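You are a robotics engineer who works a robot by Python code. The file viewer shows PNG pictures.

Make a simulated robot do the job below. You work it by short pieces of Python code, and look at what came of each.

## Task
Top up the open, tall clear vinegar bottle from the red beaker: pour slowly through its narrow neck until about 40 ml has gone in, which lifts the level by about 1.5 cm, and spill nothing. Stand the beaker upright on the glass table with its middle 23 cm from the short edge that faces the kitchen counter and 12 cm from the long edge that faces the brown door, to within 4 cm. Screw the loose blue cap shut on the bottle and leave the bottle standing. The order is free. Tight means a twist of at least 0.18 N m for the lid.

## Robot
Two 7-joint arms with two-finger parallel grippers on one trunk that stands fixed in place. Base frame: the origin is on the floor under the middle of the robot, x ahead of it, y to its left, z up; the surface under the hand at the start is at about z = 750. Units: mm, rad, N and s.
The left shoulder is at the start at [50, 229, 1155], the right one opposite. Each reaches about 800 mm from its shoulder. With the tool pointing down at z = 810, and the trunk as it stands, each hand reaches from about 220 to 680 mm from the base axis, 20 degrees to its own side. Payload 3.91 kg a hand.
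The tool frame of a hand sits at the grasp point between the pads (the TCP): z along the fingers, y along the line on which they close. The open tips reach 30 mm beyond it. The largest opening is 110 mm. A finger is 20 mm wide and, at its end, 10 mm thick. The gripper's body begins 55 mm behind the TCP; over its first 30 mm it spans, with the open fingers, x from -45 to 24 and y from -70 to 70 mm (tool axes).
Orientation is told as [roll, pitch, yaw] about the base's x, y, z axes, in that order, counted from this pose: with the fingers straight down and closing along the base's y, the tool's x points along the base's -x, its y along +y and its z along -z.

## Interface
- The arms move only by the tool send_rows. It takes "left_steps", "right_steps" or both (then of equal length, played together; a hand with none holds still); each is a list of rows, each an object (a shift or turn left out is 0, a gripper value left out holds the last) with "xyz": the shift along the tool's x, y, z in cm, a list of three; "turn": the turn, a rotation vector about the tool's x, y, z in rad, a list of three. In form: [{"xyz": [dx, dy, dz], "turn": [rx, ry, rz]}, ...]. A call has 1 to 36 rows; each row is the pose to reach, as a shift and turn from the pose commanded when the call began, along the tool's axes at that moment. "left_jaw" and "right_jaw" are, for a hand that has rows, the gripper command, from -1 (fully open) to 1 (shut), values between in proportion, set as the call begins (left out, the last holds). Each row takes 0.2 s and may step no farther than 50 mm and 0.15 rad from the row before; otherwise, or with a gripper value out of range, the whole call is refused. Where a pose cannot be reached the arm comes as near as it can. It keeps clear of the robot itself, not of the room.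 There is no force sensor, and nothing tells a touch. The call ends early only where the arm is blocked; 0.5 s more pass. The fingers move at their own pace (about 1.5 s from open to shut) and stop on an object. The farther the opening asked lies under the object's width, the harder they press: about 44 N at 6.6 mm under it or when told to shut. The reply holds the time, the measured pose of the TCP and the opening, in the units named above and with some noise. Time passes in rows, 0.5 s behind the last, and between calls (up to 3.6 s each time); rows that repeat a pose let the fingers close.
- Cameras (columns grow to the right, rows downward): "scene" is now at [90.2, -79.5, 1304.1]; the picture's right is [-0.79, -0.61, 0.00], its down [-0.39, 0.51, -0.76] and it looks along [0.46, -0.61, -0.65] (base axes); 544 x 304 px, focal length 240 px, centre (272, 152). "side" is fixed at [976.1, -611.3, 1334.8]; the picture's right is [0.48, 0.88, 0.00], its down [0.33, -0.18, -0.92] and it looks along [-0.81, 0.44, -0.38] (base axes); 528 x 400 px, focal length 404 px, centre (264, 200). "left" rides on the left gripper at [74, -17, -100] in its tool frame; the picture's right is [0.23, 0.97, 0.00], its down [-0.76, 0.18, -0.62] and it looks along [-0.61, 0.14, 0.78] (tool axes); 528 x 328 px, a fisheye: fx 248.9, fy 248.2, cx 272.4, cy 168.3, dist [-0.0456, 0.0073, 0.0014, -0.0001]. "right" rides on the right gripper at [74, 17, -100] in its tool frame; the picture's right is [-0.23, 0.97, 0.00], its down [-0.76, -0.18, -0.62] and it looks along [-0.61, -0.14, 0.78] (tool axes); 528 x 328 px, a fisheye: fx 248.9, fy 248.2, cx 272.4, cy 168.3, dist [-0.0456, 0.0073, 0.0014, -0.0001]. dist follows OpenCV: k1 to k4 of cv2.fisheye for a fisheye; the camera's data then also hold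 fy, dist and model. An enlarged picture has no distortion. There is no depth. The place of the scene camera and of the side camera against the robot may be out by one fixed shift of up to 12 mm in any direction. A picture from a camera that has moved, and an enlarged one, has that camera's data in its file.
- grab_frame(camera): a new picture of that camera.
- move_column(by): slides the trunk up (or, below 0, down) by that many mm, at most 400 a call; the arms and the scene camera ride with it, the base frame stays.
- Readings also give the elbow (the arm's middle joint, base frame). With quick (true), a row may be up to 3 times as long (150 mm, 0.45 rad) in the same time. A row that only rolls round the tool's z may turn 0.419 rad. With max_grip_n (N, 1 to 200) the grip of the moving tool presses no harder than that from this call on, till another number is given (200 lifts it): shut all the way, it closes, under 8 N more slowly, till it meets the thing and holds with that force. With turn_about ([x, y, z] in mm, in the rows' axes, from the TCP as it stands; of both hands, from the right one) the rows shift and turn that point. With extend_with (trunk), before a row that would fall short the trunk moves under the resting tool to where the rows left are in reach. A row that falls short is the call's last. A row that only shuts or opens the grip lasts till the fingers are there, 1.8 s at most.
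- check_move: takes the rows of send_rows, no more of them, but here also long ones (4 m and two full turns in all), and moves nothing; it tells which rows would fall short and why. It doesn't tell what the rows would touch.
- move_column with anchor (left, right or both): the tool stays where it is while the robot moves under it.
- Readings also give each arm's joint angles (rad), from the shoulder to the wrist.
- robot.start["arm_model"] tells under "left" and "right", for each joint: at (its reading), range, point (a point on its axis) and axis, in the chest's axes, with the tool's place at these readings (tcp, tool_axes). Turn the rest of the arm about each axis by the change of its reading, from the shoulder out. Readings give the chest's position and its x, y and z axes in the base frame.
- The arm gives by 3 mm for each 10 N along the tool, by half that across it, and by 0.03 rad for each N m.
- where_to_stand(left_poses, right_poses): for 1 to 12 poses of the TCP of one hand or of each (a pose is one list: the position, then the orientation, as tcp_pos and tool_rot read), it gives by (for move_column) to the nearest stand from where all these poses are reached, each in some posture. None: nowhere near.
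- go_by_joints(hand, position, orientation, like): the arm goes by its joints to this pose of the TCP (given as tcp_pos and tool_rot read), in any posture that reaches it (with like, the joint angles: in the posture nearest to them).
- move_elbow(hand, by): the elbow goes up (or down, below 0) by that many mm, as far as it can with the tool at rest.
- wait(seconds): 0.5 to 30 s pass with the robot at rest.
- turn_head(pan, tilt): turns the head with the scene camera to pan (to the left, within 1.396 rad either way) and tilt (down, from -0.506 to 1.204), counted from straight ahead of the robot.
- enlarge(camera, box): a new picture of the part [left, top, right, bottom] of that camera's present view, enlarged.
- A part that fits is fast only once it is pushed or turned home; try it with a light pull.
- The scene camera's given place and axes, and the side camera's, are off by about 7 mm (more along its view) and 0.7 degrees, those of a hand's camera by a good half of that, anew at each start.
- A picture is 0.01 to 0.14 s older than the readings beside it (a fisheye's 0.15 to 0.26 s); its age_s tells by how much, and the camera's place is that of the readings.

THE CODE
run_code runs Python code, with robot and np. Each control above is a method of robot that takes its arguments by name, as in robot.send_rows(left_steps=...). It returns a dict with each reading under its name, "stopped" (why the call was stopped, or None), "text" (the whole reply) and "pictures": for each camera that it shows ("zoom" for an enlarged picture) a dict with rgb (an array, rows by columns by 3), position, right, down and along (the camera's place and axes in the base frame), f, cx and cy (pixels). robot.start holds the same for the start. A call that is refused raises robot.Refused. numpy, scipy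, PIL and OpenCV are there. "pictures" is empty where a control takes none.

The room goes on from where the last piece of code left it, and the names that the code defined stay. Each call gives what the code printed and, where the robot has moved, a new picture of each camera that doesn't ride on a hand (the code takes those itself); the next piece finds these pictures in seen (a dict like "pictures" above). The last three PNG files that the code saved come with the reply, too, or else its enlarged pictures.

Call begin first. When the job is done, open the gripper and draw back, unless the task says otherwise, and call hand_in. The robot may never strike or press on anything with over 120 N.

Request:
begin()

```text
The code runs in /workdir/runs/start0.
time: 0.0
left_tcp_pos: [348.1, -51.0, 1272.9]
left_tool_rot: [-0.001, -0.001, 0.0]
left_opening: 110.1
left_joint angles: [2.14, 0.01, -1.236, 1.281, 2.072, -2.011, 1.484]
left_elbow: [307.6, 212.3, 1326.9]
right_tcp_pos: [244.5, -337.5, 1252.7]
right_tool_rot: [-0.001, 0.001, 0.002]
right_opening: 110.1
right_joint angles: [0.29, 2.091, 0.469, 2.002, -0.721, 1.955, -2.484]
right_elbow: [23.1, -495.3, 1316.1]
trunk travel left (down, up): [-375.0, 128.0]
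chest position: [0.1, 0.4, 1153.8]
chest axes: [[1.0, 0.0, 0.0], [0.0, 1.0, 0.0], [0.0, 0.0, 1.0]]
head pan, tilt: [-0.916, 0.703]
at 0 s; pictures: scene, side
```

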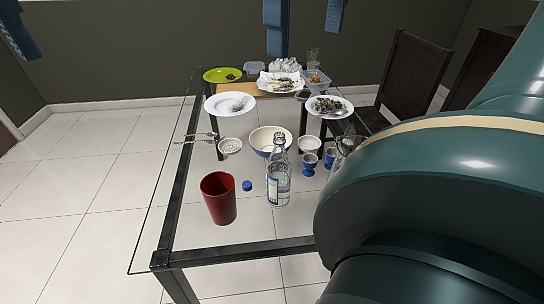

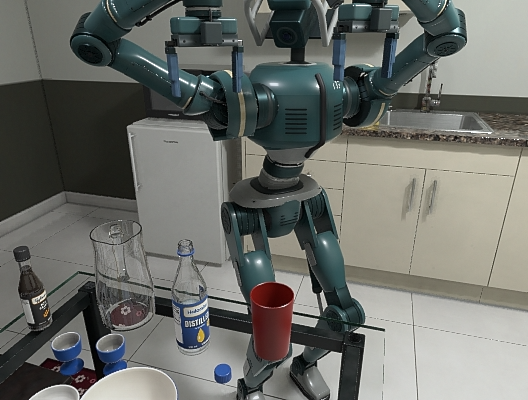

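```python
import json
from PIL import Image
print({k:(v if k not in('pictures','text') else '') for k,v in robot.start.items()})
for k,p in robot.start['pictures'].items():
    print(k,{a:b for a,b in p.items() if a!='rgb'})
def save(p,n): Image.fromarray(p['rgb']).save(n)
a=robot.enlarge(camera='scene',box=[170,110,350,240]); save(a['pictures']['zoom'],'a.png'); 
print({x:y for x,y in a['pictures']['zoom'].items() if x!='rgb'}, a['pictures']['zoom']['rgb'].shape)
b=robot.enlarge(camera='side',box=[140,220,340,400]); save(b['pictures']['zoom'],'b.png')
```

```text
{'stopped': None, 'text': '', 'time': 0.0, 'left_tcp_pos': [348.1, -51.0, 1272.9], 'left_tool_rot': [-0.001, -0.001, 0.0], 'left_opening': 110.1, 'left_joint angles': [2.14, 0.01, -1.236, 1.281, 2.072, -2.011, 1.484], 'left_elbow': [307.6, 212.3, 1326.9], 'right_tcp_pos': [244.5, -337.5, 1252.7], 'right_tool_rot': [-0.001, 0.001, 0.002], 'right_opening': 110.1, 'right_joint angles': [0.29, 2.091, 0.469, 2.002, -0.721, 1.955, -2.484], 'right_elbow': [23.1, -495.3, 1316.1], 'trunk travel left (down, up)': [-375.0, 128.0], 'chest position': [0.1, 0.4, 1153.8], 'chest axes': [[1.0, 0.0, 0.0], [0.0, 1.0, 0.0], [0.0, 0.0, 1.0]], 'head pan, tilt': [-0.916, 0.703], 'pictures': '', 'arm_model': {'left': {'at': [2.1396, 0.011, -1.23517, 1.2809, 2.07258, -2.0101, 1.48336], 'range': [[-1.15192, 2.96706], [-0.40143, 2.56563], [-2.56563, 2.56563], [0.03491, 2.51327], [-2.86234, 2.86234], [-2.00713, 2.00713], [-3.00197, 3.00197]], 'point': [[50.0, 164.6, 0.0], [50.0, 229.0, 0.0], [128.3, 230.0, 50.1], [307.8, 213.5, 172.6], [332.5, 132.6, 222.2], [348.6, -51.4, 308.9], [348.6, -51.4, 253.9]], 'axis': [[0.0, -1.0, 0.0], [-0.5387, 0.0, 0.8425], [-0.8425, -0.011, -0.5387], [0.5117, -0.3293, -0.7936], [-0.0792, 0.9017, -0.4252],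 [-0.9962, -0.0875, 0.0], [0.0, -0.0001, 1.0]], 'slides': [False, False, False, False, False, False, False], 'tcp': [348.6, -51.3, 118.9], 'tool_axes': [[-1.0, 0.0, 0.0], [0.0, 1.0, 0.0001], [0.0, 0.0001, -1.0]]}, 'right': {'at': [0.29042, 2.09125, 0.46984, 2.00224, -0.72047, 1.95442, -2.48378], 'range': [[-1.15192, 2.96706], [-0.40143, 2.56563], [-2.56563, 2.56563], [0.03491, 2.51327], [-2.86234, 2.86234], [-2.00713, 2.00713], [-3.00197, 3.00197]], 'point': [[50.0, -164.6, 0.0], [50.0, -229.0, 0.0], [36.8, -309.7, 44.3], [20.7, -493.5, 160.3], [94.7, -452.9, 210.2], [244.3, -337.1, 286.6], [244.3, -337.1, 231.6]], 'axis': [[0.0, -1.0, 0.0], [-0.9581, 0.0, -0.2864], [-0.1424, -0.8676, 0.4764], [-0.6553, 0.4434, 0.6116], [0.7334, 0.5673, 0.3745], [-0.6118, 0.791, -0.0001], [0.0002, 0.0, -1.0]], 'slides': [False, False, False, False, False, False, False], 'tcp': [244.4, -337.1, 96.6], 'tool_axes': [[-1.0, -0.0005, -0.0002], [-0.0005, 1.0, 0.0], [0.0002, 0.0, -1.0]]}}}
scene {'position': array([  90.2,  -79.5, 1304.1]), 'right': array([-0.7937, -0.6083,  0.    ]), 'down': array([-0.3933,  0.5131, -0.7629]), 'along': array([ 0.4641, -0.6055, -0.6465]), 'f': 240.2, 'cx': 272.0, 'cy': 152.0, 'age_s': 0.096}
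right {'position': array([ 170.7, -319. , 1352.6]), 'right': array([ 2.258e-01,  9.742e-01, -7.000e-04]), 'down': array([ 0.7617, -0.1761,  0.6235]), 'along': array([ 0.6073, -0.1414, -0.7818]), 'f': 248.9, 'cx': 272.4, 'cy': 168.3, 'fy': 248.2, 'dist': array([-0.0456,  0.0073,  0.0014, -0.0001]), 'model': 'fisheye', 'age_s': 0.177}
left {'position': array([ 275.7,  -69.6, 1373.4]), 'right': array([-0.2276,  0.9737, -0.    ]), 'down': array([0.7621, 0.1782, 0.6225]), 'along': array([ 0.6062,  0.1416, -0.7827]), 'f': 248.9, 'cx': 272.4, 'cy': 168.3, 'fy': 248.2, 'dist': array([-0.0456,  0.0073,  0.0014, -0.0001]), 'model': 'fisheye', 'age_s': 0.179}
side {'position': array([ 976.1, -611.3, 1334.8]), 'right': array([0.4787, 0.878 , 0.    ]), 'down': array([ 0.3343, -0.1823, -0.9247]), 'along': array([-0.8118,  0.4426, -0.3808]), 'f': 403.6, 'cx': 264.0, 'cy': 200.0, 'age_s': 0.088}
{'position': array([  90.2,  -79.5, 1304.1]), 'right': array([-0.7937, -0.6083,  0.    ]), 'down': array([-0.3933,  0.5131, -0.7629]), 'along': array([ 0.4641, -0.6055, -0.6465]), 'f': 561.7, 'cx': 300.1, 'cy': 98.2, 'age_s': 0.096} (304, 544, 3)
at 0 s; pictures: a.png, b.png
```

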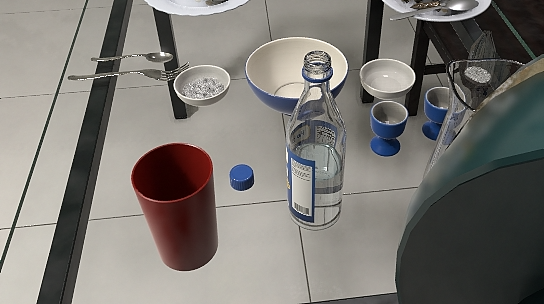

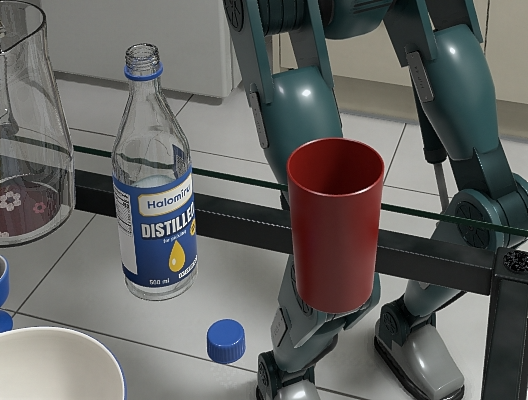

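```python
import cv2
from scipy.spatial.transform import Rotation as Rot
def ray(p,u,v):
    if p.get('model')=='fisheye':
        K=np.array([[p['f'],0,p['cx']],[0,p['fy'],p['cy']],[0,0,1]])
        x,y=cv2.fisheye.undistortPoints(np.array([[[u,v]]],float),K,np.array(p['dist']))[0,0]
    else: x,y=(u-p['cx'])/p['f'],(v-p['cy'])/p['f']
    d=np.array(p['right'])*x+np.array(p['down'])*y+np.array(p['along'])
    return np.array(p['position'],float),d/np.linalg.norm(d)
def onz(p,u,v,z):
    o,d=ray(p,u,v); return o+d*(z-o[2])/d[2]
def proj(p,X):
    X=np.atleast_2d(X).astype(float)-p['position']
    c=np.stack([X@p['right'],X@p['down'],X@p['along']],1)
    if p.get('model')=='fisheye':
        K=np.array([[p['f'],0,p['cx']],[0,p['fy'],p['cy']],[0,0,1]])
        return cv2.fisheye.distortPoints((c[:,:2]/c[:,2:])[None],K,np.array(p['dist']))[0]
    return c[:,:2]/c[:,2:]*p['f']+[p['cx'],p['cy']]
def tri(*obs):
    A=np.zeros((3,3));b=np.zeros(3);rs=[]
    for p,u,v in obs:
        o,d=ray(p,u,v);M=np.eye(3)-np.outer(d,d);A+=M;b+=M@o;rs.append((o,M))
    X=np.linalg.solve(A,b)
    return X,[round(float(np.linalg.norm(M@(X-o))),1) for o,M in rs]
def grab(c):
    return robot.grab_frame(camera=c)['pictures'][c]
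def zoom(c,box):
    return robot.enlarge(camera=c,box=list(box))['pictures']['zoom']
def sv(p,n,s=2):
    im=Image.fromarray(p['rgb'] if isinstance(p,dict) else p); im.resize((int(im.width*s),int(im.height*s)),Image.LANCZOS).save(n)
S0=robot.start['pictures']
Za=a['pictures']['zoom'];Zb=b['pictures']['zoom']
ims=[]
for pan,tilt in [(1.2,0.35),(0.3,0.35),(-0.5,0.35),(-1.3,0.35)]:
    robot.turn_head(pan=pan,tilt=tilt); ims.append(grab('scene')['rgb'])
Image.fromarray(np.vstack([np.hstack(ims[:2]),np.hstack(ims[2:])])).save('a.png')
sv(grab('left'),'b.png');sv(grab('right'),'c.png')
robot.turn_head(pan=-0.6,tilt=0.8)
```

```text
at 9 s; pictures: scene, side, a.png, b.png, c.png
```

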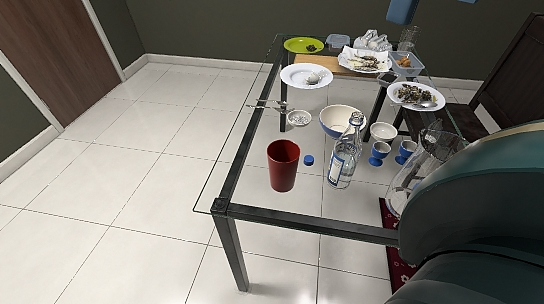

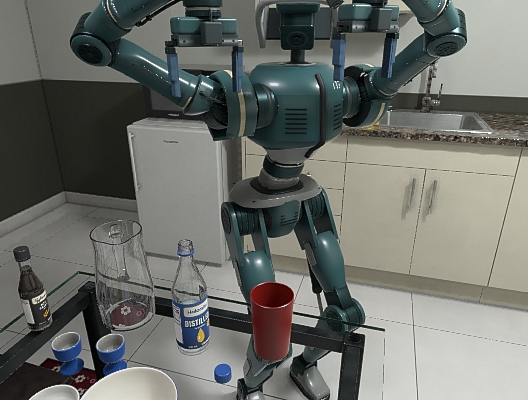

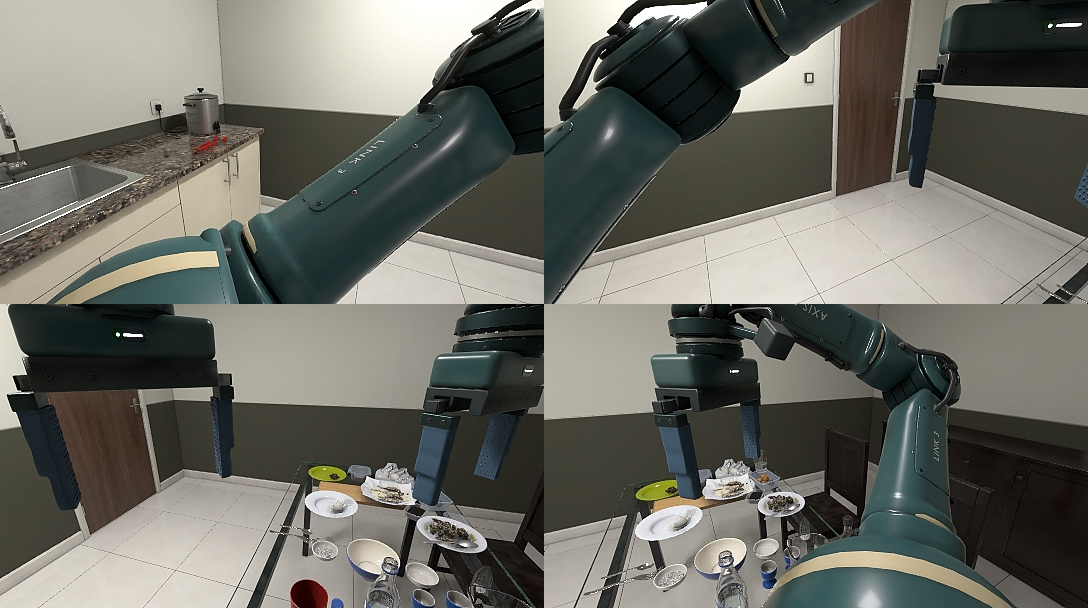

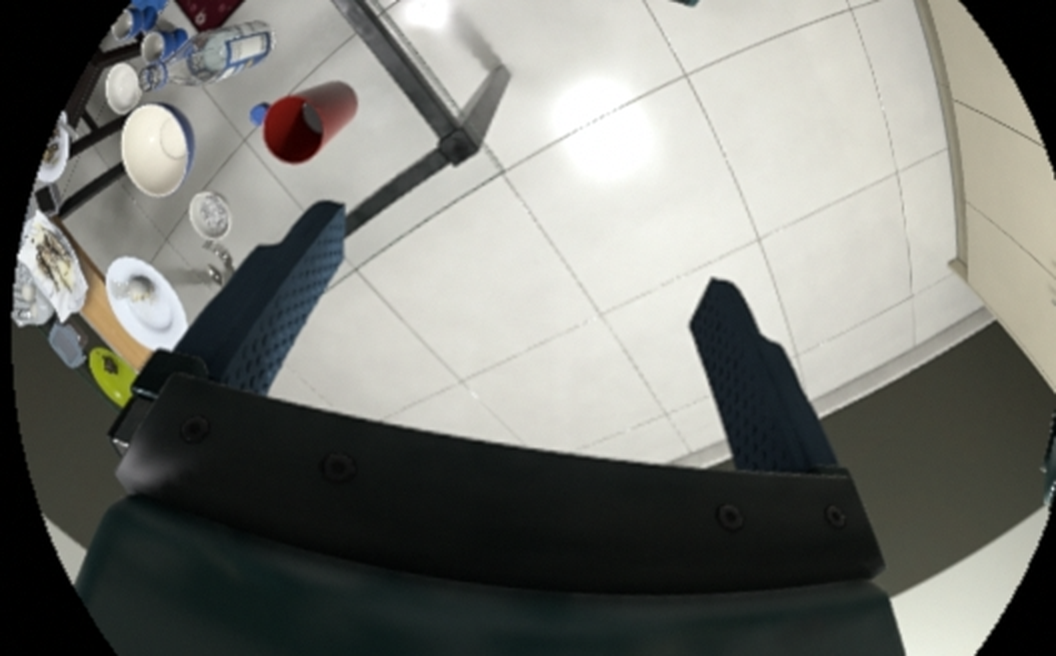

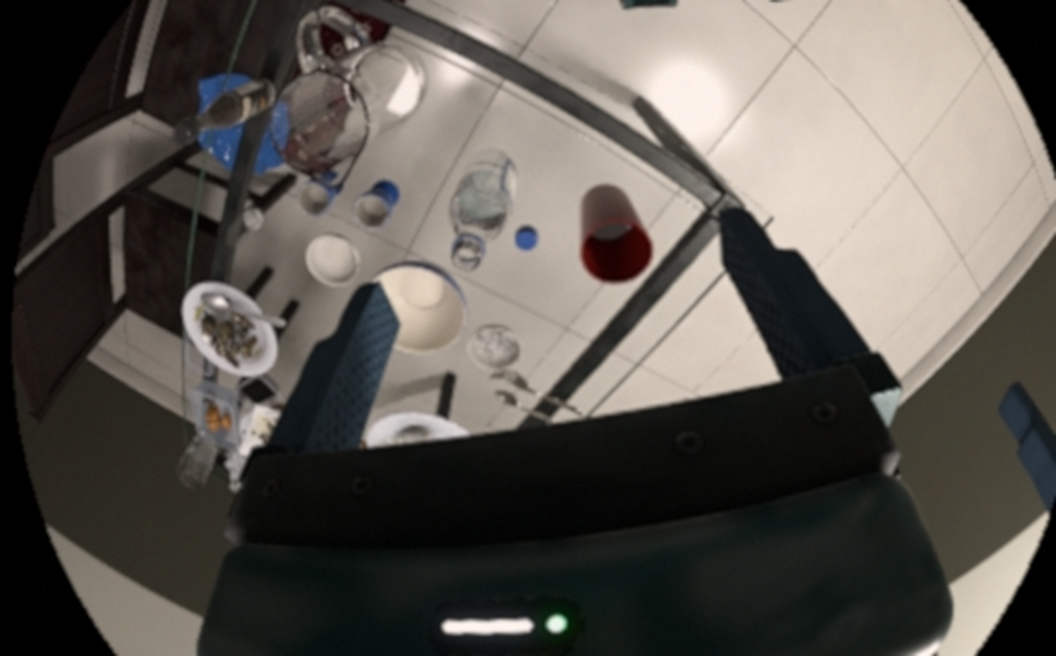

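```python
print('cap',tri((Za,241.5,172),(Zb,226,333)))
print('mouth',tri((Za,317,58),(Zb,142.5,48)))
print('beaker rim',tri((Za,173,172),(Zb,336,167)))
print('corner',tri((S0['scene'],127,273),(S0['side'],385,329)))
for uv in [(78,272),(385,329),(0,330),(385,399)]: print(uv,onz(S0['side'],*uv,750))
for uv in [(127,273),(192,68),(310,257),(175,120)]: print(uv,onz(S0['scene'],*uv,750))
print('bk base',onz(Za,190,250,750),onz(Zb,331,292,750))
print('bt base',onz(Za,315,213,750),onz(Zb,160,280,750))
z1=zoom('scene',[180,170,280,240]);sv(z1,'a.png')
z2=zoom('scene',[250,100,390,200]);sv(z2,'b.png')
z3=zoom('side',[130,230,260,370]);sv(z3,'c.png')
```

```text
cap (array([ 445.6054758 , -413.02771777,  771.37767332]), [5.3, 5.3])
mouth (array([ 340.05579531, -428.68458307,  988.64031211]), [2.2, 2.2])
beaker rim (array([ 427.02062666, -300.47008183,  882.79382868]), [5.7, 5.7])
corner (array([492.85325075, -63.20996365, 754.12243603]), [6.9, 6.9])
(78, 272) [ -66.25579098 -605.45978639  750.        ]
(385, 329) [490.66454058 -51.39896663 750.        ]
(0, 330) [  99.52459371 -775.39652928  750.        ]
(385, 399) [ 624.23229659 -180.81462254  750.        ]
(127, 273) [490.72271558 -68.65186761 750.        ]
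(192, 68) [1353.91873778 -929.294725    750.        ]
(310, 257) [ 184.4035298  -349.45078927  750.        ]
(175, 120) [ 941.4035118  -514.96447468  750.        ]
bk base [ 423.81695629 -305.38359143  750.        ] [ 430.29979447 -299.75354545  750.        ]
bt base [ 340.63177652 -436.34713609  750.        ] [ 342.58083287 -429.23565015  750.        ]
at 9 s; pictures: a.png, b.png, c.png
```

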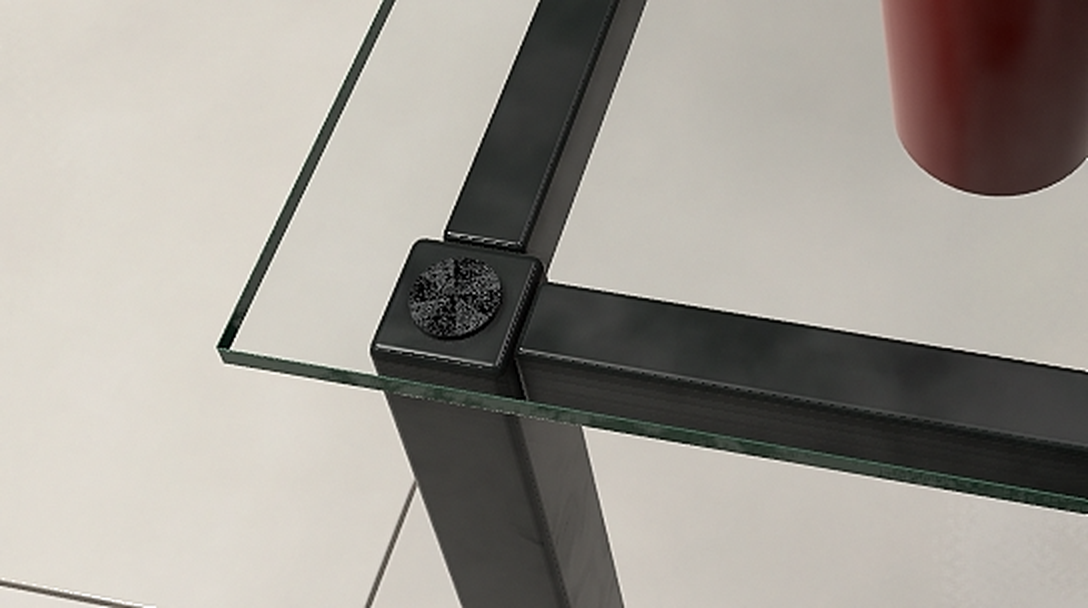

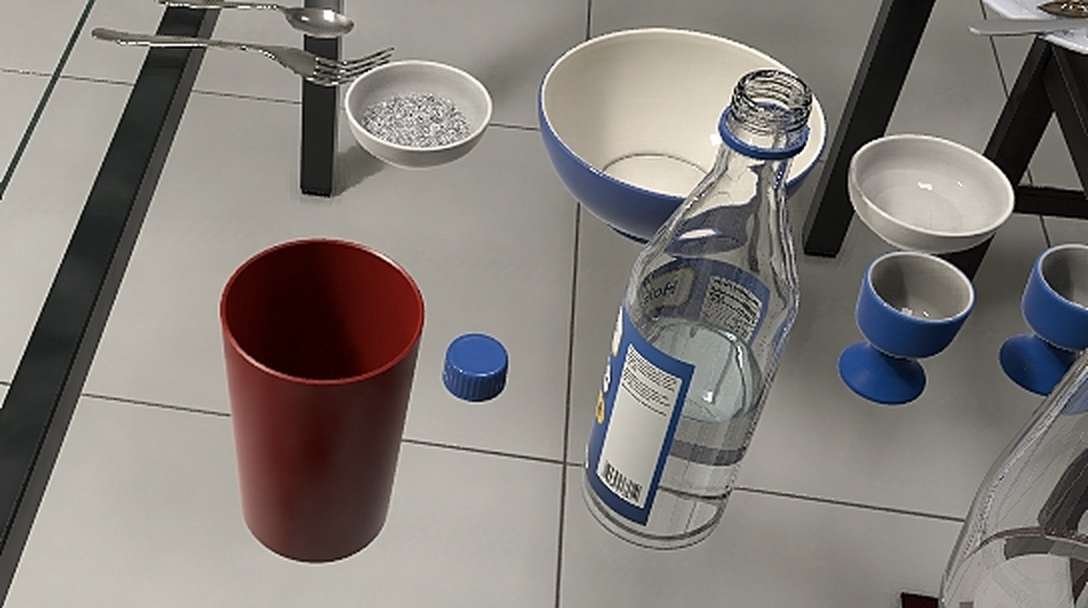

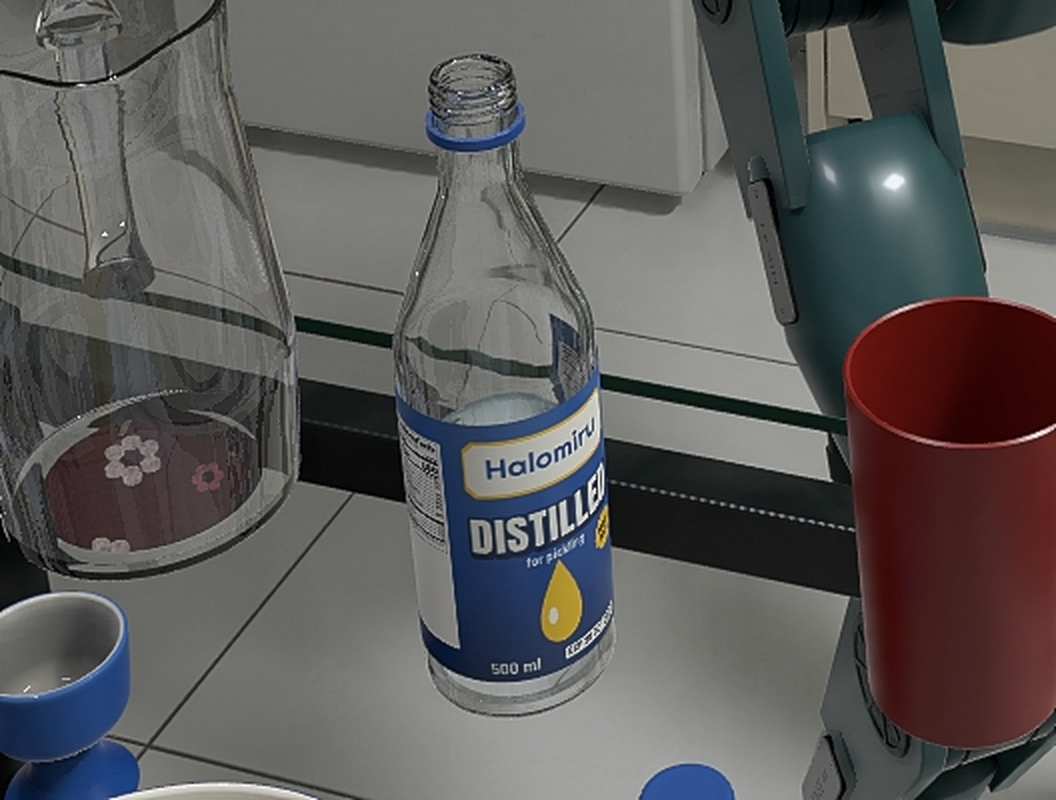

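```python
zr=zoom('right',[260,80,350,150]);sv(zr,'a.png')
zl=zoom('left',[120,30,190,90]);sv(zl,'b.png')
zr2=zoom('right',[200,65,290,145]);sv(zr2,'c.png')
R0=np.diag([-1.,1,-1])
def rpy2R(r): return Rot.from_euler('xyz',r).as_matrix()@R0
def R2rpy(R): return Rot.from_matrix(R@R0.T).as_euler('xyz')
AM=robot.start['arm_model']
def fk(h,q,chest=np.array([0,0,1153.8]),pts=False):
    m=AM[h];R=np.eye(3);t=np.zeros(3);P=[];A=[]
    for i in range(7):
        ax=np.array(m['axis'][i]);ax=ax/np.linalg.norm(ax);p=np.array(m['point'][i])
        P.append(R@p+t+chest);A.append(R@ax)
        Ri=Rot.from_rotvec(ax*(q[i]-m['at'][i])).as_matrix()
        t=t+R@(p-Ri@p);R=R@Ri
    pos=R@np.array(m['tcp'])+t+chest;Rt=R@np.array(m['tool_axes']).T
    return (pos,Rt,np.array(P),np.array(A)) if pts else (pos,Rt)
print(fk('left',robot.start['left_joint angles']))
print({k:v for k,v in zr.items() if k!='rgb'})
```

```text
(array([ 348.50785086,  -51.38643425, 1272.45786109]), array([[-9.99999537e-01, -4.13283239e-04,  8.68927962e-04],
       [-4.11256448e-04,  9.99997203e-01,  2.33140263e-03],
       [-8.69889053e-04,  2.33104420e-03, -9.99996910e-01]]))
{'position': array([ 170.7, -319. , 1352.6]), 'right': array([ 2.258e-01,  9.742e-01, -8.000e-04]), 'down': array([ 0.7617, -0.1761,  0.6236]), 'along': array([ 0.6074, -0.1414, -0.7818]), 'f': 1340.5, 'cx': 70.2, 'cy': 574.4, 'age_s': 0.176}
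at 9 s; pictures: a.png, b.png, c.png
```

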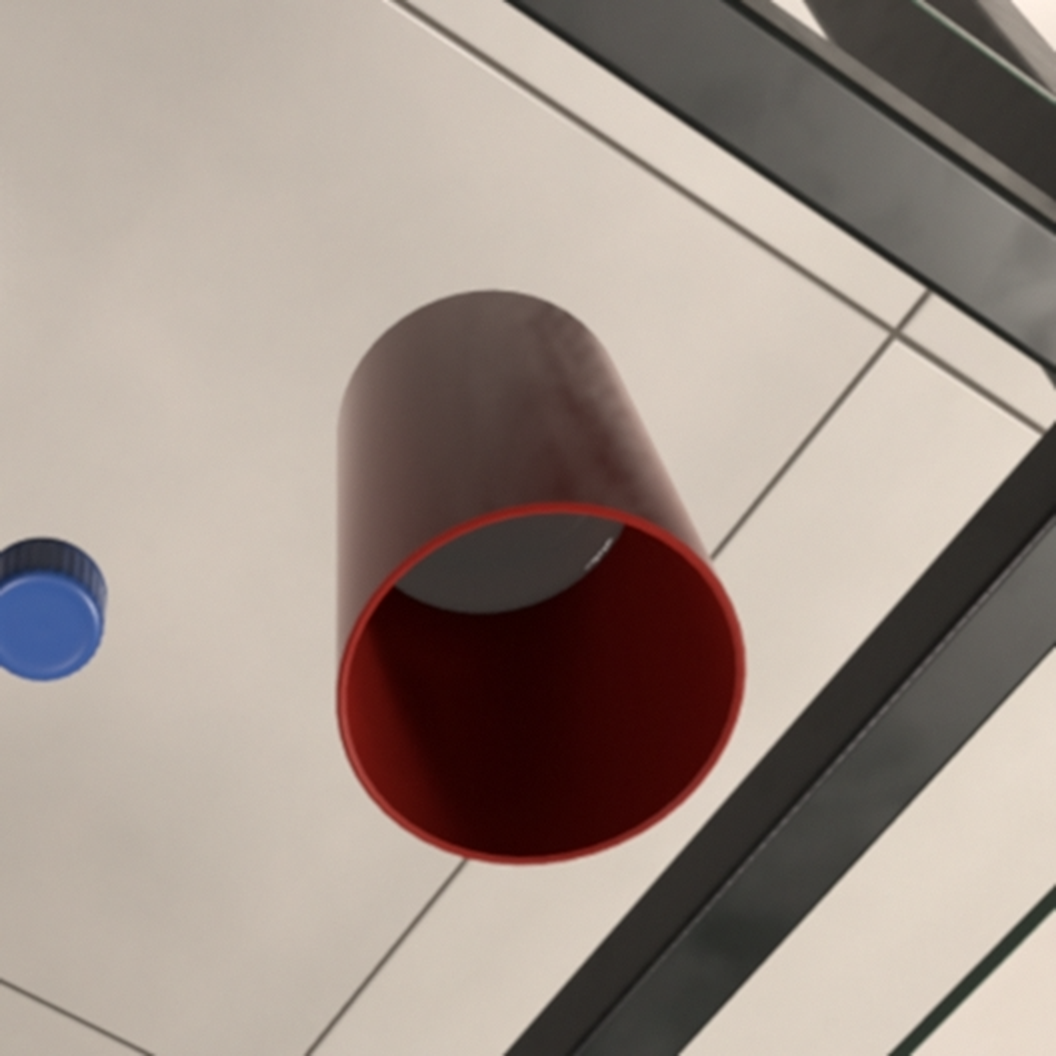

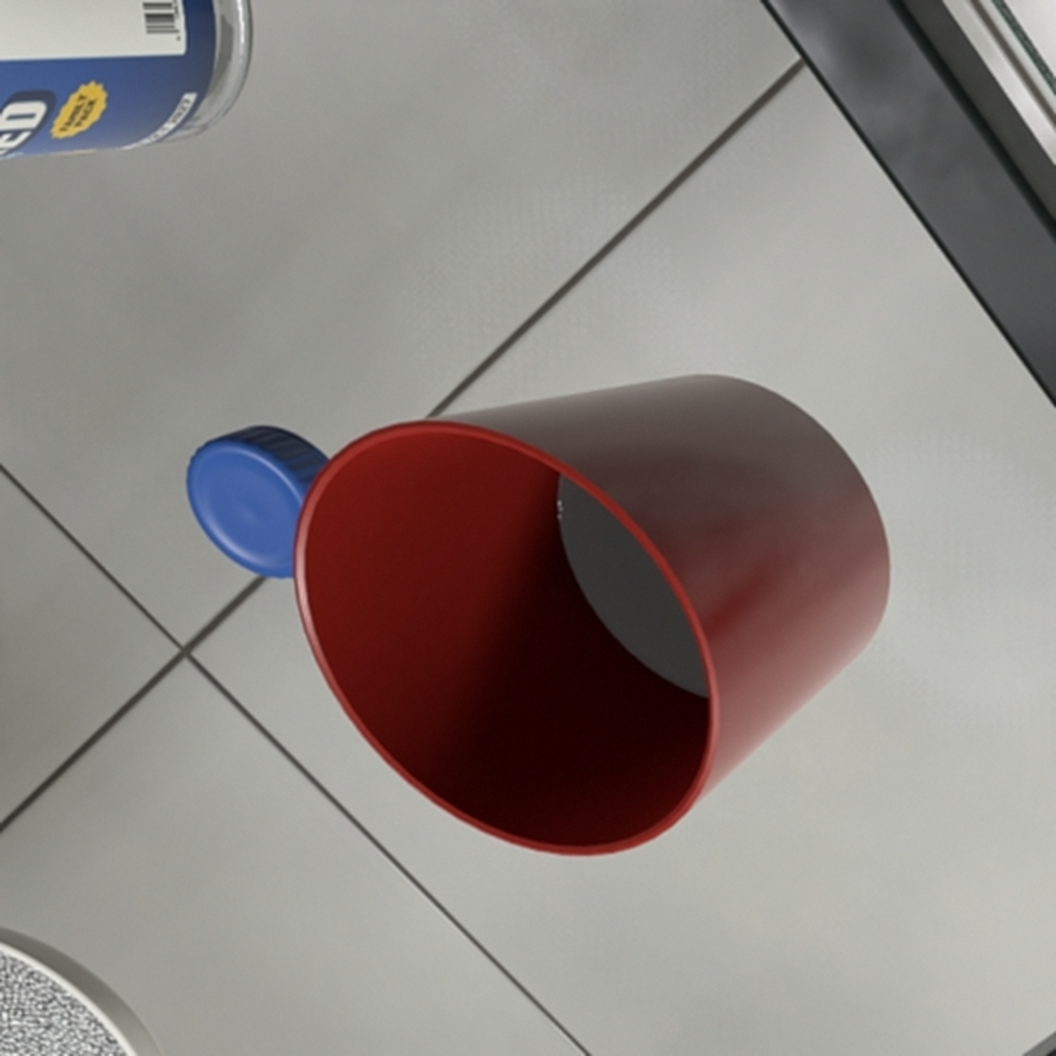

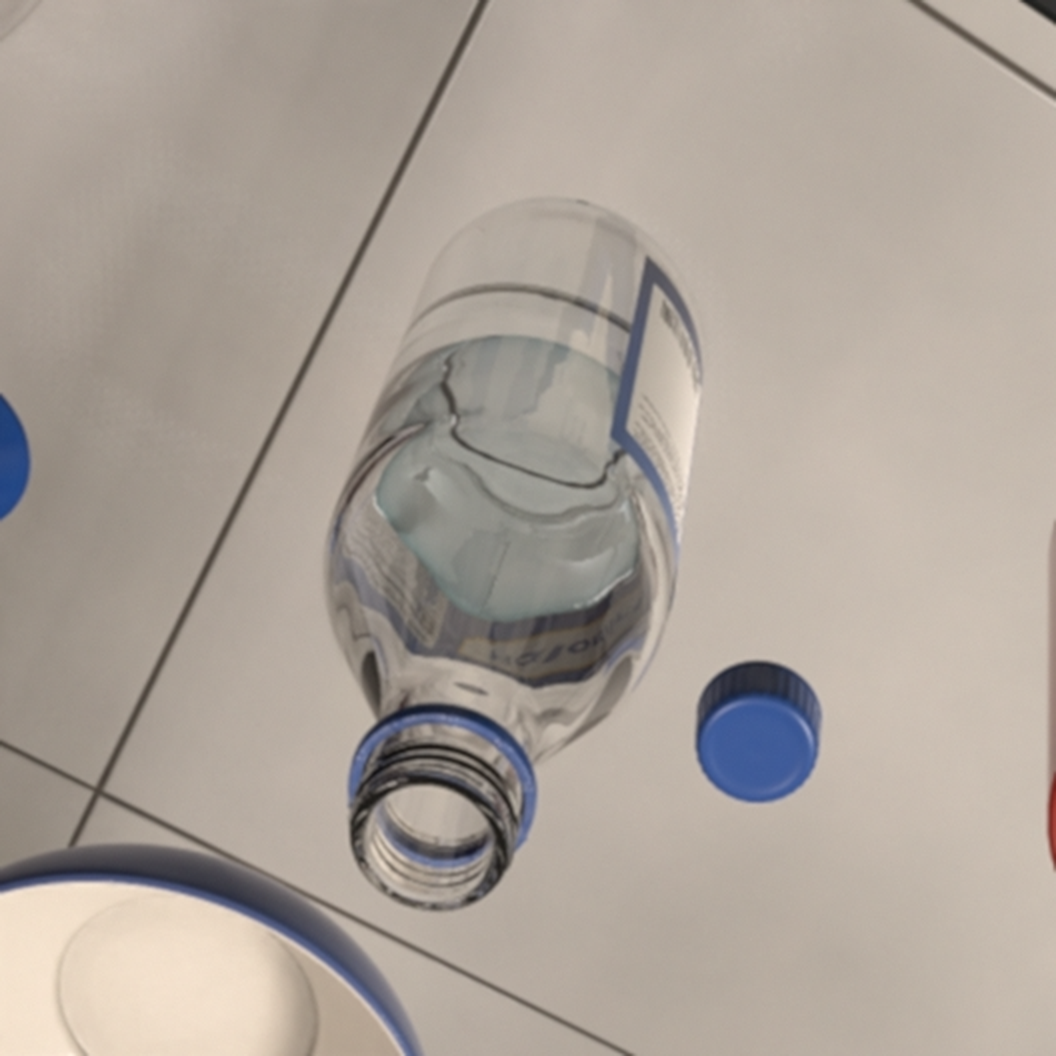

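```python
from scipy.optimize import least_squares
def circ(obs,x0,z=None,r=None):
    def f(x):
        zz=x[2] if z is None else z; rr=x[3] if r is None else r
        return [np.linalg.norm(onz(p,u/s,v/s,zz)[:2]-x[:2])-rr for p,s,pts in obs for u,v in pts]
    o=least_squares(f,np.array(x0,float)); return o.x.round(2),np.round(o.fun,1)
rimR=[(337,700),(555,502),(746,670),(525,864)];rimL=[(293,560),(425,421),(719,715),(582,856)]
print('rim',circ([(zr,2,rimR),(zl,2,rimL)],[427,-302,883,39]))
print('rim+sc',circ([(zr,2,rimR),(zl,2,rimL),(z2,2,[(220,305),(322,238),(425,312),(322,384)])],[427,-302,883,39]))
for z in (878,883,888):
    print(z,circ([(zr,2,rimR)],[427,-302,883,39],z=z)[0],circ([(zl,2,rimL)],[427,-302,883,39],z=z)[0],circ([(z2,2,[(220,305),(322,238),(425,312),(322,384)])],[427,-302,883,39],z=z)[0])
print('base',circ([(zr,2,[(490,290),(345,395),(590,350),(400,322)]),(zl,2,[(890,570),(705,375),(830,445),(875,645)])],[427,-302,750,33]))
for z in (775,785,795,805):
  for p,pts in [(zr,[(480,613),(395,585),(625,528),(570,587)]),(zl,[(558,490),(600,620),(708,697)])]:
    print(z,[round(float(np.linalg.norm(onz(p,u/2,v/2,z)[:2]-[427,-302])),1) for u,v in pts])
print('mouth',tri((zr2,433/2,843/2),(z2,773/2,94/2),(z3,472/2,76/2)))
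print('cap',tri((zr2,758/2,747/2),(z2,476/2,355/2),(zl,248/2,510/2),(Zb,226,333)))
```

```text
rim (array([ 431.09, -302.18,  902.18,   38.92]), array([-0.7,  0.8, -0.1, -1.7,  1.2, -0.9, -0.4,  1.7]))
rim+sc (array([ 433.28, -305.75,  885.34,   40.72]), array([-6.1, -5.6,  4.9,  4.8,  5.3, -2.8, -4.9,  4.1, -4.8, -6.7,  5.3,
        6.6]))
878 [ 443.83 -300.8   883.     40.54] [ 440.75 -315.22  915.     41.36] [ 430.58 -310.32  882.76   41.07]
883 [ 440.95 -300.99  883.     40.11] [ 439.08 -312.74  883.     40.94] [ 426.7  -307.25  882.99   40.58]
888 [ 438.07 -301.18  883.     39.68] [ 437.42 -310.26  884.     40.53] [ 422.83 -304.17  883.95   40.09]
base (array([ 432.85, -302.96,  781.2 ,   32.66]), array([ 1.9, -1.1, -0.9,  0.4, -0.2,  0.5, -1.5,  0.9]))
775 [52.3, 47.1, 48.4, 52.4]
775 [48.6, 54.6, 50.9]
785 [47.0, 42.7, 43.9, 47.2]
785 [43.6, 49.1, 46.4]
795 [41.8, 38.5, 39.7, 42.0]
795 [38.7, 43.6, 42.2]
805 [36.5, 34.6, 35.7, 36.9]
805 [34.0, 38.1, 38.3]
mouth (array([ 348.37381868, -430.69633823,  989.19351654]), [7.3, 8.0, 1.3])
cap (array([ 451.95010191, -414.14575588,  778.07615019]), [6.5, 10.3, 7.2, 4.2])
at 9 s; pictures: none, as the robot has not moved
```

```python
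def ik(h,pos,R,q0,cz=1153.8,w=0.5):
    rg=np.array(AM[h]['range']);ch=np.array([0,0,cz])
    def f(q):
        p,Rt=fk(h,q,ch)
        return np.r_[(p-pos),200*Rot.from_matrix(Rt@R.T).as_rotvec(),w*(q-q0)]
    o=least_squares(f,np.clip(q0,rg[:,0]+1e-3,rg[:,1]-1e-3),bounds=(rg[:,0],rg[:,1]),max_nfev=60)
    return o.x,np.linalg.norm(o.fun[:6])
def margin(h,q):
    rg=np.array(AM[h]['range']);return np.minimum(q-rg[:,0],rg[:,1]-q)
def side(az,pitch=0,roll=0):
    # fingers along azimuth az (deg), pitched down, camera (tool x) on top; roll about tool z
    a,p=np.radians([az,pitch]);z=np.array([np.cos(a)*np.cos(p),np.sin(a)*np.cos(p),-np.sin(p)])
    x=np.array([np.cos(a)*np.sin(p),np.sin(a)*np.sin(p),np.cos(p)])
    return np.stack([x,np.cross(z,x),z],1)@Rot.from_rotvec([0,0,np.radians(roll)]).as_matrix()
rng=np.random.default_rng(0)
def sols(h,pos,R,cz,n=14):
    rg=np.array(AM[h]['range']);out=[]
    for i in range(n):
        q,e=ik(h,np.array(pos,float),R,rng.uniform(rg[:,0],rg[:,1])*0.8,cz,w=0.05)
        if e<1: out.append(q)
    return out
import time;t=time.time()
for cz in (1153.8,1000):
  for nm,pos,R in [('grasp',(430,-303,830),side(-45)),('pour',(385,-385,1020),side(-45,0,80)),('place',(568,-310,830),side(-40)),('hold',(343,-430,830),side(-55))]:
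    print(cz,nm)
    for q in sols('left',pos,R,cz,8): print('  ',q.round(2),margin('left',q).min().round(2),fk('left',q,np.array([0,0,cz]),True)[2][3].round())
print(time.time()-t)
```

```text
1153.8 grasp
   [ 0.43 -0.38 -1.19  0.88 -1.73 -0.41 -1.12] 0.02 [173.  96. 901.]
   [ 0.41 -0.39 -1.16  0.88 -1.76 -0.4  -1.11] 0.02 [170.  95. 900.]
   [ 0.39 -0.4  -1.12  0.88 -1.83 -0.37 -1.09] 0.0 [163.  93. 899.]
   [ 0.39 -0.39 -1.13  0.88  1.32  0.37  2.04] 0.01 [165.  93. 899.]
   [ 0.59 -0.34 -1.47  0.88 -1.39 -0.57 -1.11] 0.06 [211. 106. 918.]
   [ 0.41 -0.39 -1.15  0.88 -1.78 -0.39 -1.11] 0.01 [168.  95. 900.]
   [ 0.44 -0.38 -1.21  0.88 -1.69 -0.42 -1.12] 0.03 [176.  98. 902.]
   [ 0.66 -0.34 -1.58  0.88 -1.28 -0.63 -1.09] 0.06 [224. 107. 927.]
1153.8 pour
1153.8 place
1153.8 hold
1000 grasp
   [ 0.69 -0.29 -1.3   1.37  2.48  0.67  1.19] 0.11 [239. 122. 778.]
   [ 0.42 -0.4  -1.04  1.37  2.48  0.49  0.78] 0.0 [172.  93. 749.]
   [ 0.76 -0.27 -1.37  1.37  2.49  0.71  1.29] 0.13 [255. 127. 790.]
   [ 0.41 -0.4  -1.04  1.37  2.49  0.48  0.77] 0.0 [170.  92. 748.]
   [ 0.42 -0.4  -1.04  1.37 -0.66 -0.49 -2.36] 0.0 [172.  93. 749.]
1000 pour
1000 place
1000 hold
5.2203590869903564
at 9 s; pictures: none, as the robot has not moved
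```

```python
CMD={h:[np.array(robot.start[h+'_tcp_pos'],float),rpy2R(robot.start[h+'_tool_rot'])] for h in('left','right')}
CMD['left']=[np.array([348.3,-51.2,1272.8]),R0.copy()];CMD['right']=[np.array([244.4,-337.3,1252.0]),R0.copy()]
LAST={}
def meas(h,r=None):
    r=r or LAST['r'];return np.array(r[h+'_tcp_pos'],float),rpy2R(r[h+'_tool_rot'])
def rep(h,r):
    p,R=meas(h,r)
    print(h,'t',r['time'],'pos',p,'err',(p-CMD[h][0]).round(1),'rerr',Rot.from_matrix(R@CMD[h][1].T).as_rotvec().round(3),'open',r[h+'_opening'],'q',r[h+'_joint angles'],'elb',r[h+'_elbow'],'cz',r['chest position'][2],'STOP' if r['stopped'] else '',r['stopped'] or '')
def rows_for(h,poses):
    p0,Rc=CMD[h]
    return [{'xyz':(Rc.T@(p-p0)/10).tolist(),'turn':Rot.from_matrix(Rc.T@R).as_rotvec().tolist()} for p,R in poses]
def interp(p0,Ra,p1,Rb,v=25,w=0.08,ease=True,n=None):
    rv=Rot.from_matrix(Ra.T@Rb).as_rotvec();d=np.linalg.norm(p1-p0)
    k=1.5 if ease else 1
    n=n or max(1,int(np.ceil(max(k*d/v,k*np.linalg.norm(rv)/w))))
    out=[]
    for i in range(1,n+1):
        s=i/n
        if ease: s=s*s*(3-2*s)
        out.append((p0+(p1-p0)*s,Ra@Rot.from_rotvec(rv*s).as_matrix()))
    return out
def play(h,poses,jaw=None,quiet=False,**kw):
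    for i in range(0,len(poses),36):
        ch=poses[i:i+36];a={h+'_steps':rows_for(h,ch)};a.update(kw)
        if jaw is not None:a[h+'_jaw']=jaw
        r=robot.send_rows(**a);LAST['r']=r
        CMD[h]=[ch[-1][0].copy(),ch[-1][1].copy()]
        if r['stopped']:
            rep(h,r);print(r['text']);CMD[h]=list(meas(h,r));raise RuntimeError('stopped')
    if not quiet: rep(h,r)
    return r
def move(h,p=None,R=None,v=35,w=0.12,jaw=None,quiet=False,**kw):
    p=CMD[h][0] if p is None else np.array(p,float);R=CMD[h][1] if R is None else R
    return play(h,interp(*CMD[h],p,R,v,w),jaw,quiet,**kw)
def check(h,poses):
    return robot.check_move(**{h+'_steps':rows_for(h,poses)})['text']
def down(yaw,pitch=0,roll=0): return rpy2R(np.radians([roll,pitch,yaw]))
def zoomat(c,X,half_mm,ref=None):
    p=ref or grab(c);X=np.array(X,float);uv=proj(p,X)[0];s=p['f']*half_mm/np.linalg.norm(X-p['position'])
    H,W=p['rgb'].shape[:2]
    sx=s*(W/H if c in('scene','side') else 1)
    box=[max(0,uv[0]-sx),max(0,uv[1]-s),min(W,uv[0]+sx),min(H,uv[1]+s)]
    return zoom(c,[int(round(b)) for b in box])
print(check('right',[(np.array([330,-370,1130.]),down(0))]))
r=move('right',[330,-370,1130],down(0))
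print(r['text'])
sv(grab('right'),'a.png')
```

```text
every row is in reach
right t 10.4 pos [ 331.  -368.7 1129.4] err [ 1.   1.3 -0.6] rerr [-0.001  0.001  0.002] open 110.1 q [-0.005, 1.969, 0.337, 2.037, -1.066, 1.665, -2.583] elb [70.3, -513.5, 1282.4] cz 1153.8  
time: 10.4
left_tcp_pos: [348.2, -51.0, 1272.9]
left_tool_rot: [-0.001, -0.001, 0.0]
left_opening: 110.1
left_joint angles: [2.14, 0.01, -1.236, 1.281, 2.072, -2.011, 1.484]
left_elbow: [307.6, 212.3, 1326.9]
right_tcp_pos: [331.0, -368.7, 1129.4]
right_tool_rot: [-0.001, 0.001, 0.002]
right_opening: 110.1
right_joint angles: [-0.005, 1.969, 0.337, 2.037, -1.066, 1.665, -2.583]
right_elbow: [70.3, -513.5, 1282.4]
right joints allow a turn about the tool's z of: [5.934, -0.349]
trunk travel left (down, up): [-375.0, 128.0]
chest position: [0.1, 0.4, 1153.8]
chest axes: [[1.0, 0.0, 0.0], [0.0, 1.0, 0.0], [0.0, 0.0, 1.0]]
head pan, tilt: [-0.602, 0.798]
at 10 s; pictures: scene, side, a.png
```

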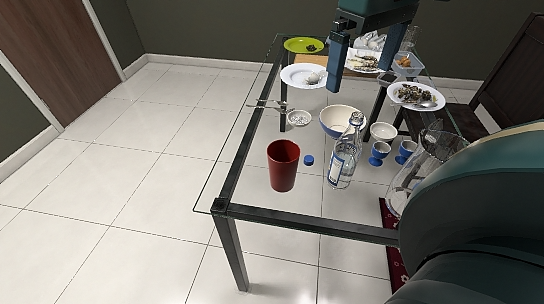

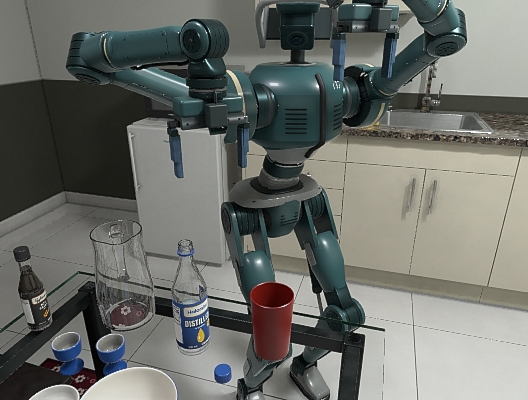

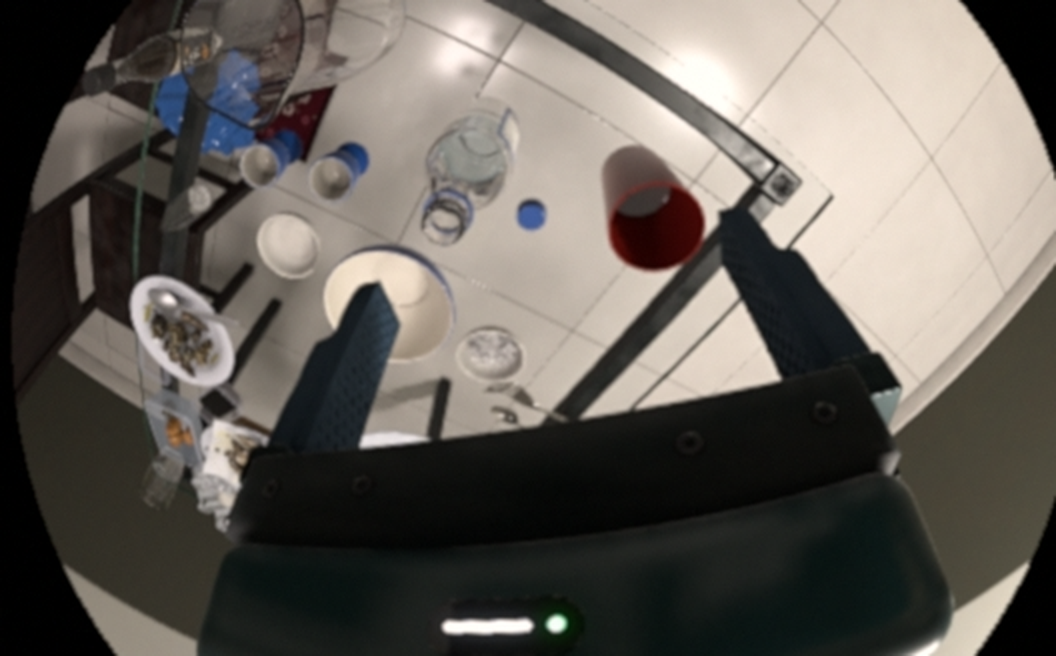

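```python
CAP=np.array([450,-413,765.]);BK=np.array([432,-303,850.]);BT=np.array([346,-431,975.])
VIEWS=[]
def collect(c):
    g=grab(c);d={'cam':c,'full':g,'r':LAST.get('r')}
    for nm,X,hm in[('cap',CAP,45),('bk',BK,80),('bt',BT,40)]:
        uv=proj(g,X)[0];H,W=g['rgb'].shape[:2]
        if 10<uv[0]<W-10 and 10<uv[1]<H-10:
            try:d[nm]=zoomat(c,X,hm,g)
            except Exception as e:print(nm,e)
    VIEWS.append(d);return d
def mont(ps,n,cols=4,w=264):
    ims=[np.array(Image.fromarray(p['rgb'] if isinstance(p,dict) else p).resize((w,w))) if p is not None else np.zeros((w,w,3),np.uint8) for p in ps]
    while len(ims)%cols:ims.append(np.zeros((w,w,3),np.uint8))
    Image.fromarray(np.vstack([np.hstack(ims[i:i+cols]) for i in range(0,len(ims),cols)])).save(n)
collect('right')
for p,yaw in[((400,-370,1070),-50),((400,-380,1070),-110),((380,-360,1070),-180),((380,-400,1100),-240)]:
    move('right',p,down(yaw));robot.wait(seconds=0.5);collect('right')
mont([d.get(k) for k in('cap','bk','bt') for d in VIEWS],'a.png',5)
```

```text
right t 12.9 pos [ 400.5 -371.  1070.5] err [ 0.5 -1.   0.5] rerr [-0.002  0.002 -0.002] open 110.1 q [-0.33, 2.187, 0.3, 1.881, -1.035, 1.326, -1.827] elb [127.9, -481.2, 1322.8] cz 1153.8  
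right t 16.6 pos [ 400.7 -380.5 1070.4] err [ 0.7 -0.5  0.4] rerr [0.    0.004 0.005] open 110.1 q [-0.265, 2.328, 0.119, 1.861, -0.892, 1.204, -0.916] elb [128.7, -450.7, 1356.8] cz 1154.6  
right t 20.6 pos [ 380.  -359.8 1070.2] err [0.  0.2 0.2] rerr [ 0.001 -0.003  0.001] open 110.1 q [-0.208, 2.295, 0.134, 1.972, -0.934, 1.211, 0.41] elb [110.9, -458.2, 1354.1] cz 1155.1  
right t 24.2 pos [ 379.1 -399.7 1099.3] err [-0.9  0.3 -0.7] rerr [ 0.001 -0.003  0.001] open 110.1 q [-0.11, 2.292, 0.045, 1.869, -0.892, 1.3, 1.309] elb [90.9, -458.1, 1356.2] cz 1155.4
at 25 s; pictures: scene, side, a.png
```

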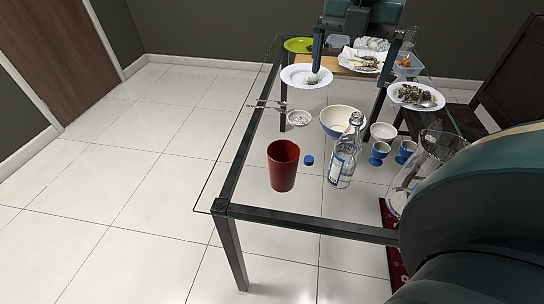

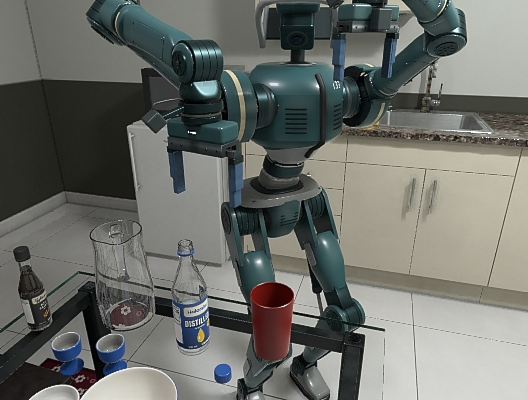

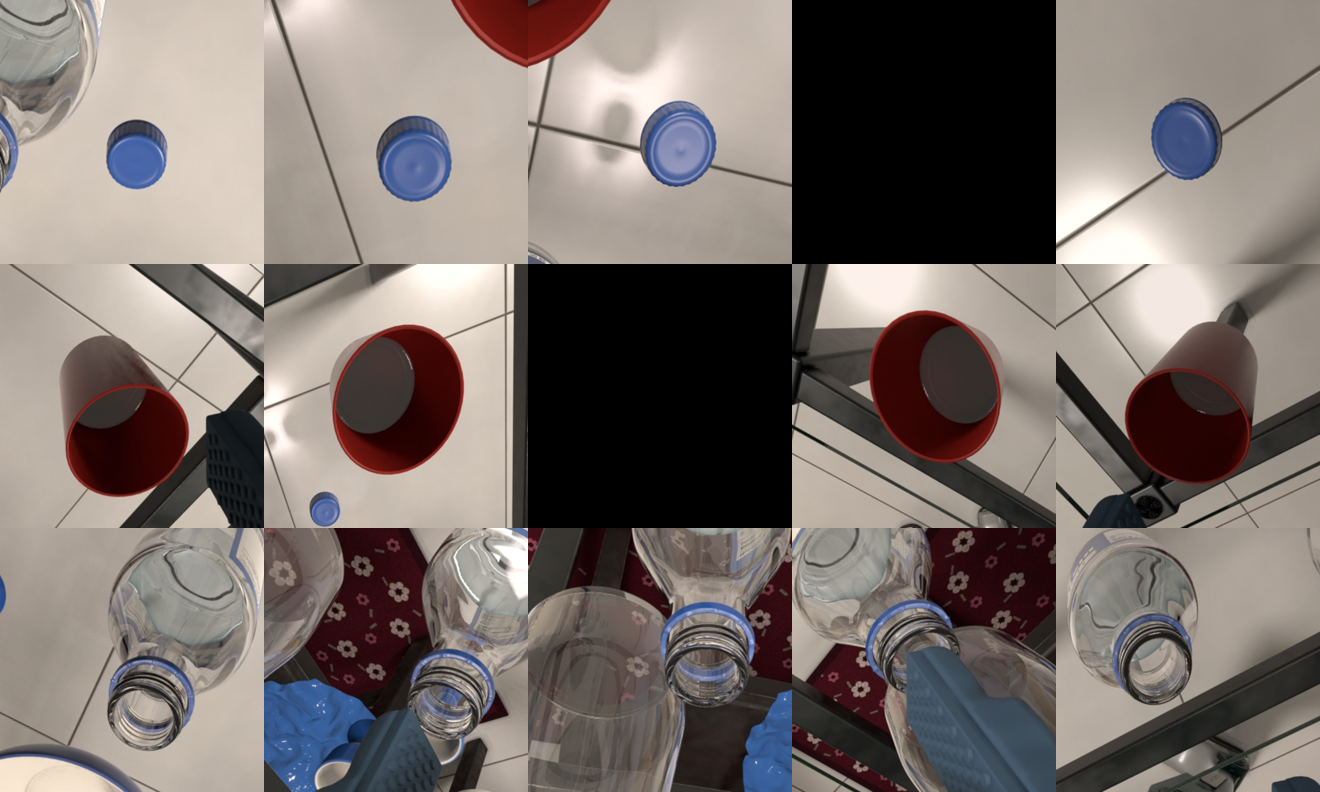

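```python
def biggest(mask,near=None):
    n,lab,st,cen=cv2.connectedComponentsWithStats(mask.astype(np.uint8))
    sc=st[1:,4].astype(float)
    if near is not None: sc=sc/(1+(np.linalg.norm(cen[1:]-near,axis=1)/80)**2)
    return lab==(1+np.argmax(sc))
def contour(m,n=60,hull=True):
    c=max(cv2.findContours(m.astype(np.uint8),cv2.RETR_EXTERNAL,cv2.CHAIN_APPROX_NONE)[0],key=len)
    if hull:
        mm=np.zeros(m.shape,np.uint8);cv2.fillConvexPoly(mm,cv2.convexHull(c),1)
        c=max(cv2.findContours(mm,cv2.RETR_EXTERNAL,cv2.CHAIN_APPROX_NONE)[0],key=len)
    c=c[:,0].astype(float)+0.5;ce=c.mean(0);c=c+0.5*(c-ce)/np.linalg.norm(c-ce,axis=1)[:,None]
    return c[np.linspace(0,len(c)-1,n).astype(int)]
def redmask(p):
    a=p['rgb'].astype(float);return (a[...,0]>1.75*a[...,1]+3)&(a[...,0]>1.75*a[...,2]+3)
def bluemask(p):
    a=p['rgb'].astype(float);return a[...,2]>0.97*a[...,0]
OB=[];vis=[]
for d in VIEWS+[{'cam':'right','bk':zr,'cap':zr2}]:
    if 'bk' in d:
        p=d['bk'];m=biggest(redmask(p),np.array([264,264]));c=contour(m);OB.append(('right','rim',p,c))
        im=p['rgb'].copy()
        for u,v in c:cv2.circle(im,(int(u),int(v)),2,(0,255,0),-1)
        mm=np.zeros(m.shape,np.uint8);cv2.fillConvexPoly(mm,c.astype(np.int32),1);er=cv2.erode(mm,np.ones((17,17)))>0
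        a=p['rgb'].astype(float);g=(a[...,1]>28)&(a[...,0]<1.6*a[...,1])&er
        lc=contour(biggest(g),80);er2=cv2.erode(mm,np.ones((25,25)))>0
        lc=np.array([x for x in lc if er2[int(x[1]),int(x[0])]]);OB.append(('right','liq',p,lc))
        for u,v in lc:cv2.circle(im,(int(u),int(v)),2,(255,255,0),-1)
        vis.append(im)
    if 'cap' in d:
        p=d['cap'];c=contour(biggest(bluemask(p),proj(p,CAP)[0]),40);OB.append(('right','cap',p,c))
        im=p['rgb'].copy()
        for u,v in c:cv2.circle(im,(int(u),int(v)),2,(0,255,0),-1)
        vis.append(im)
mont(vis,'a.png',5)
mont([VIEWS[i]['bt'] for i in(0,1,2,4)],'b.png',2,528)
```

```text
at 25 s; pictures: a.png, b.png
```

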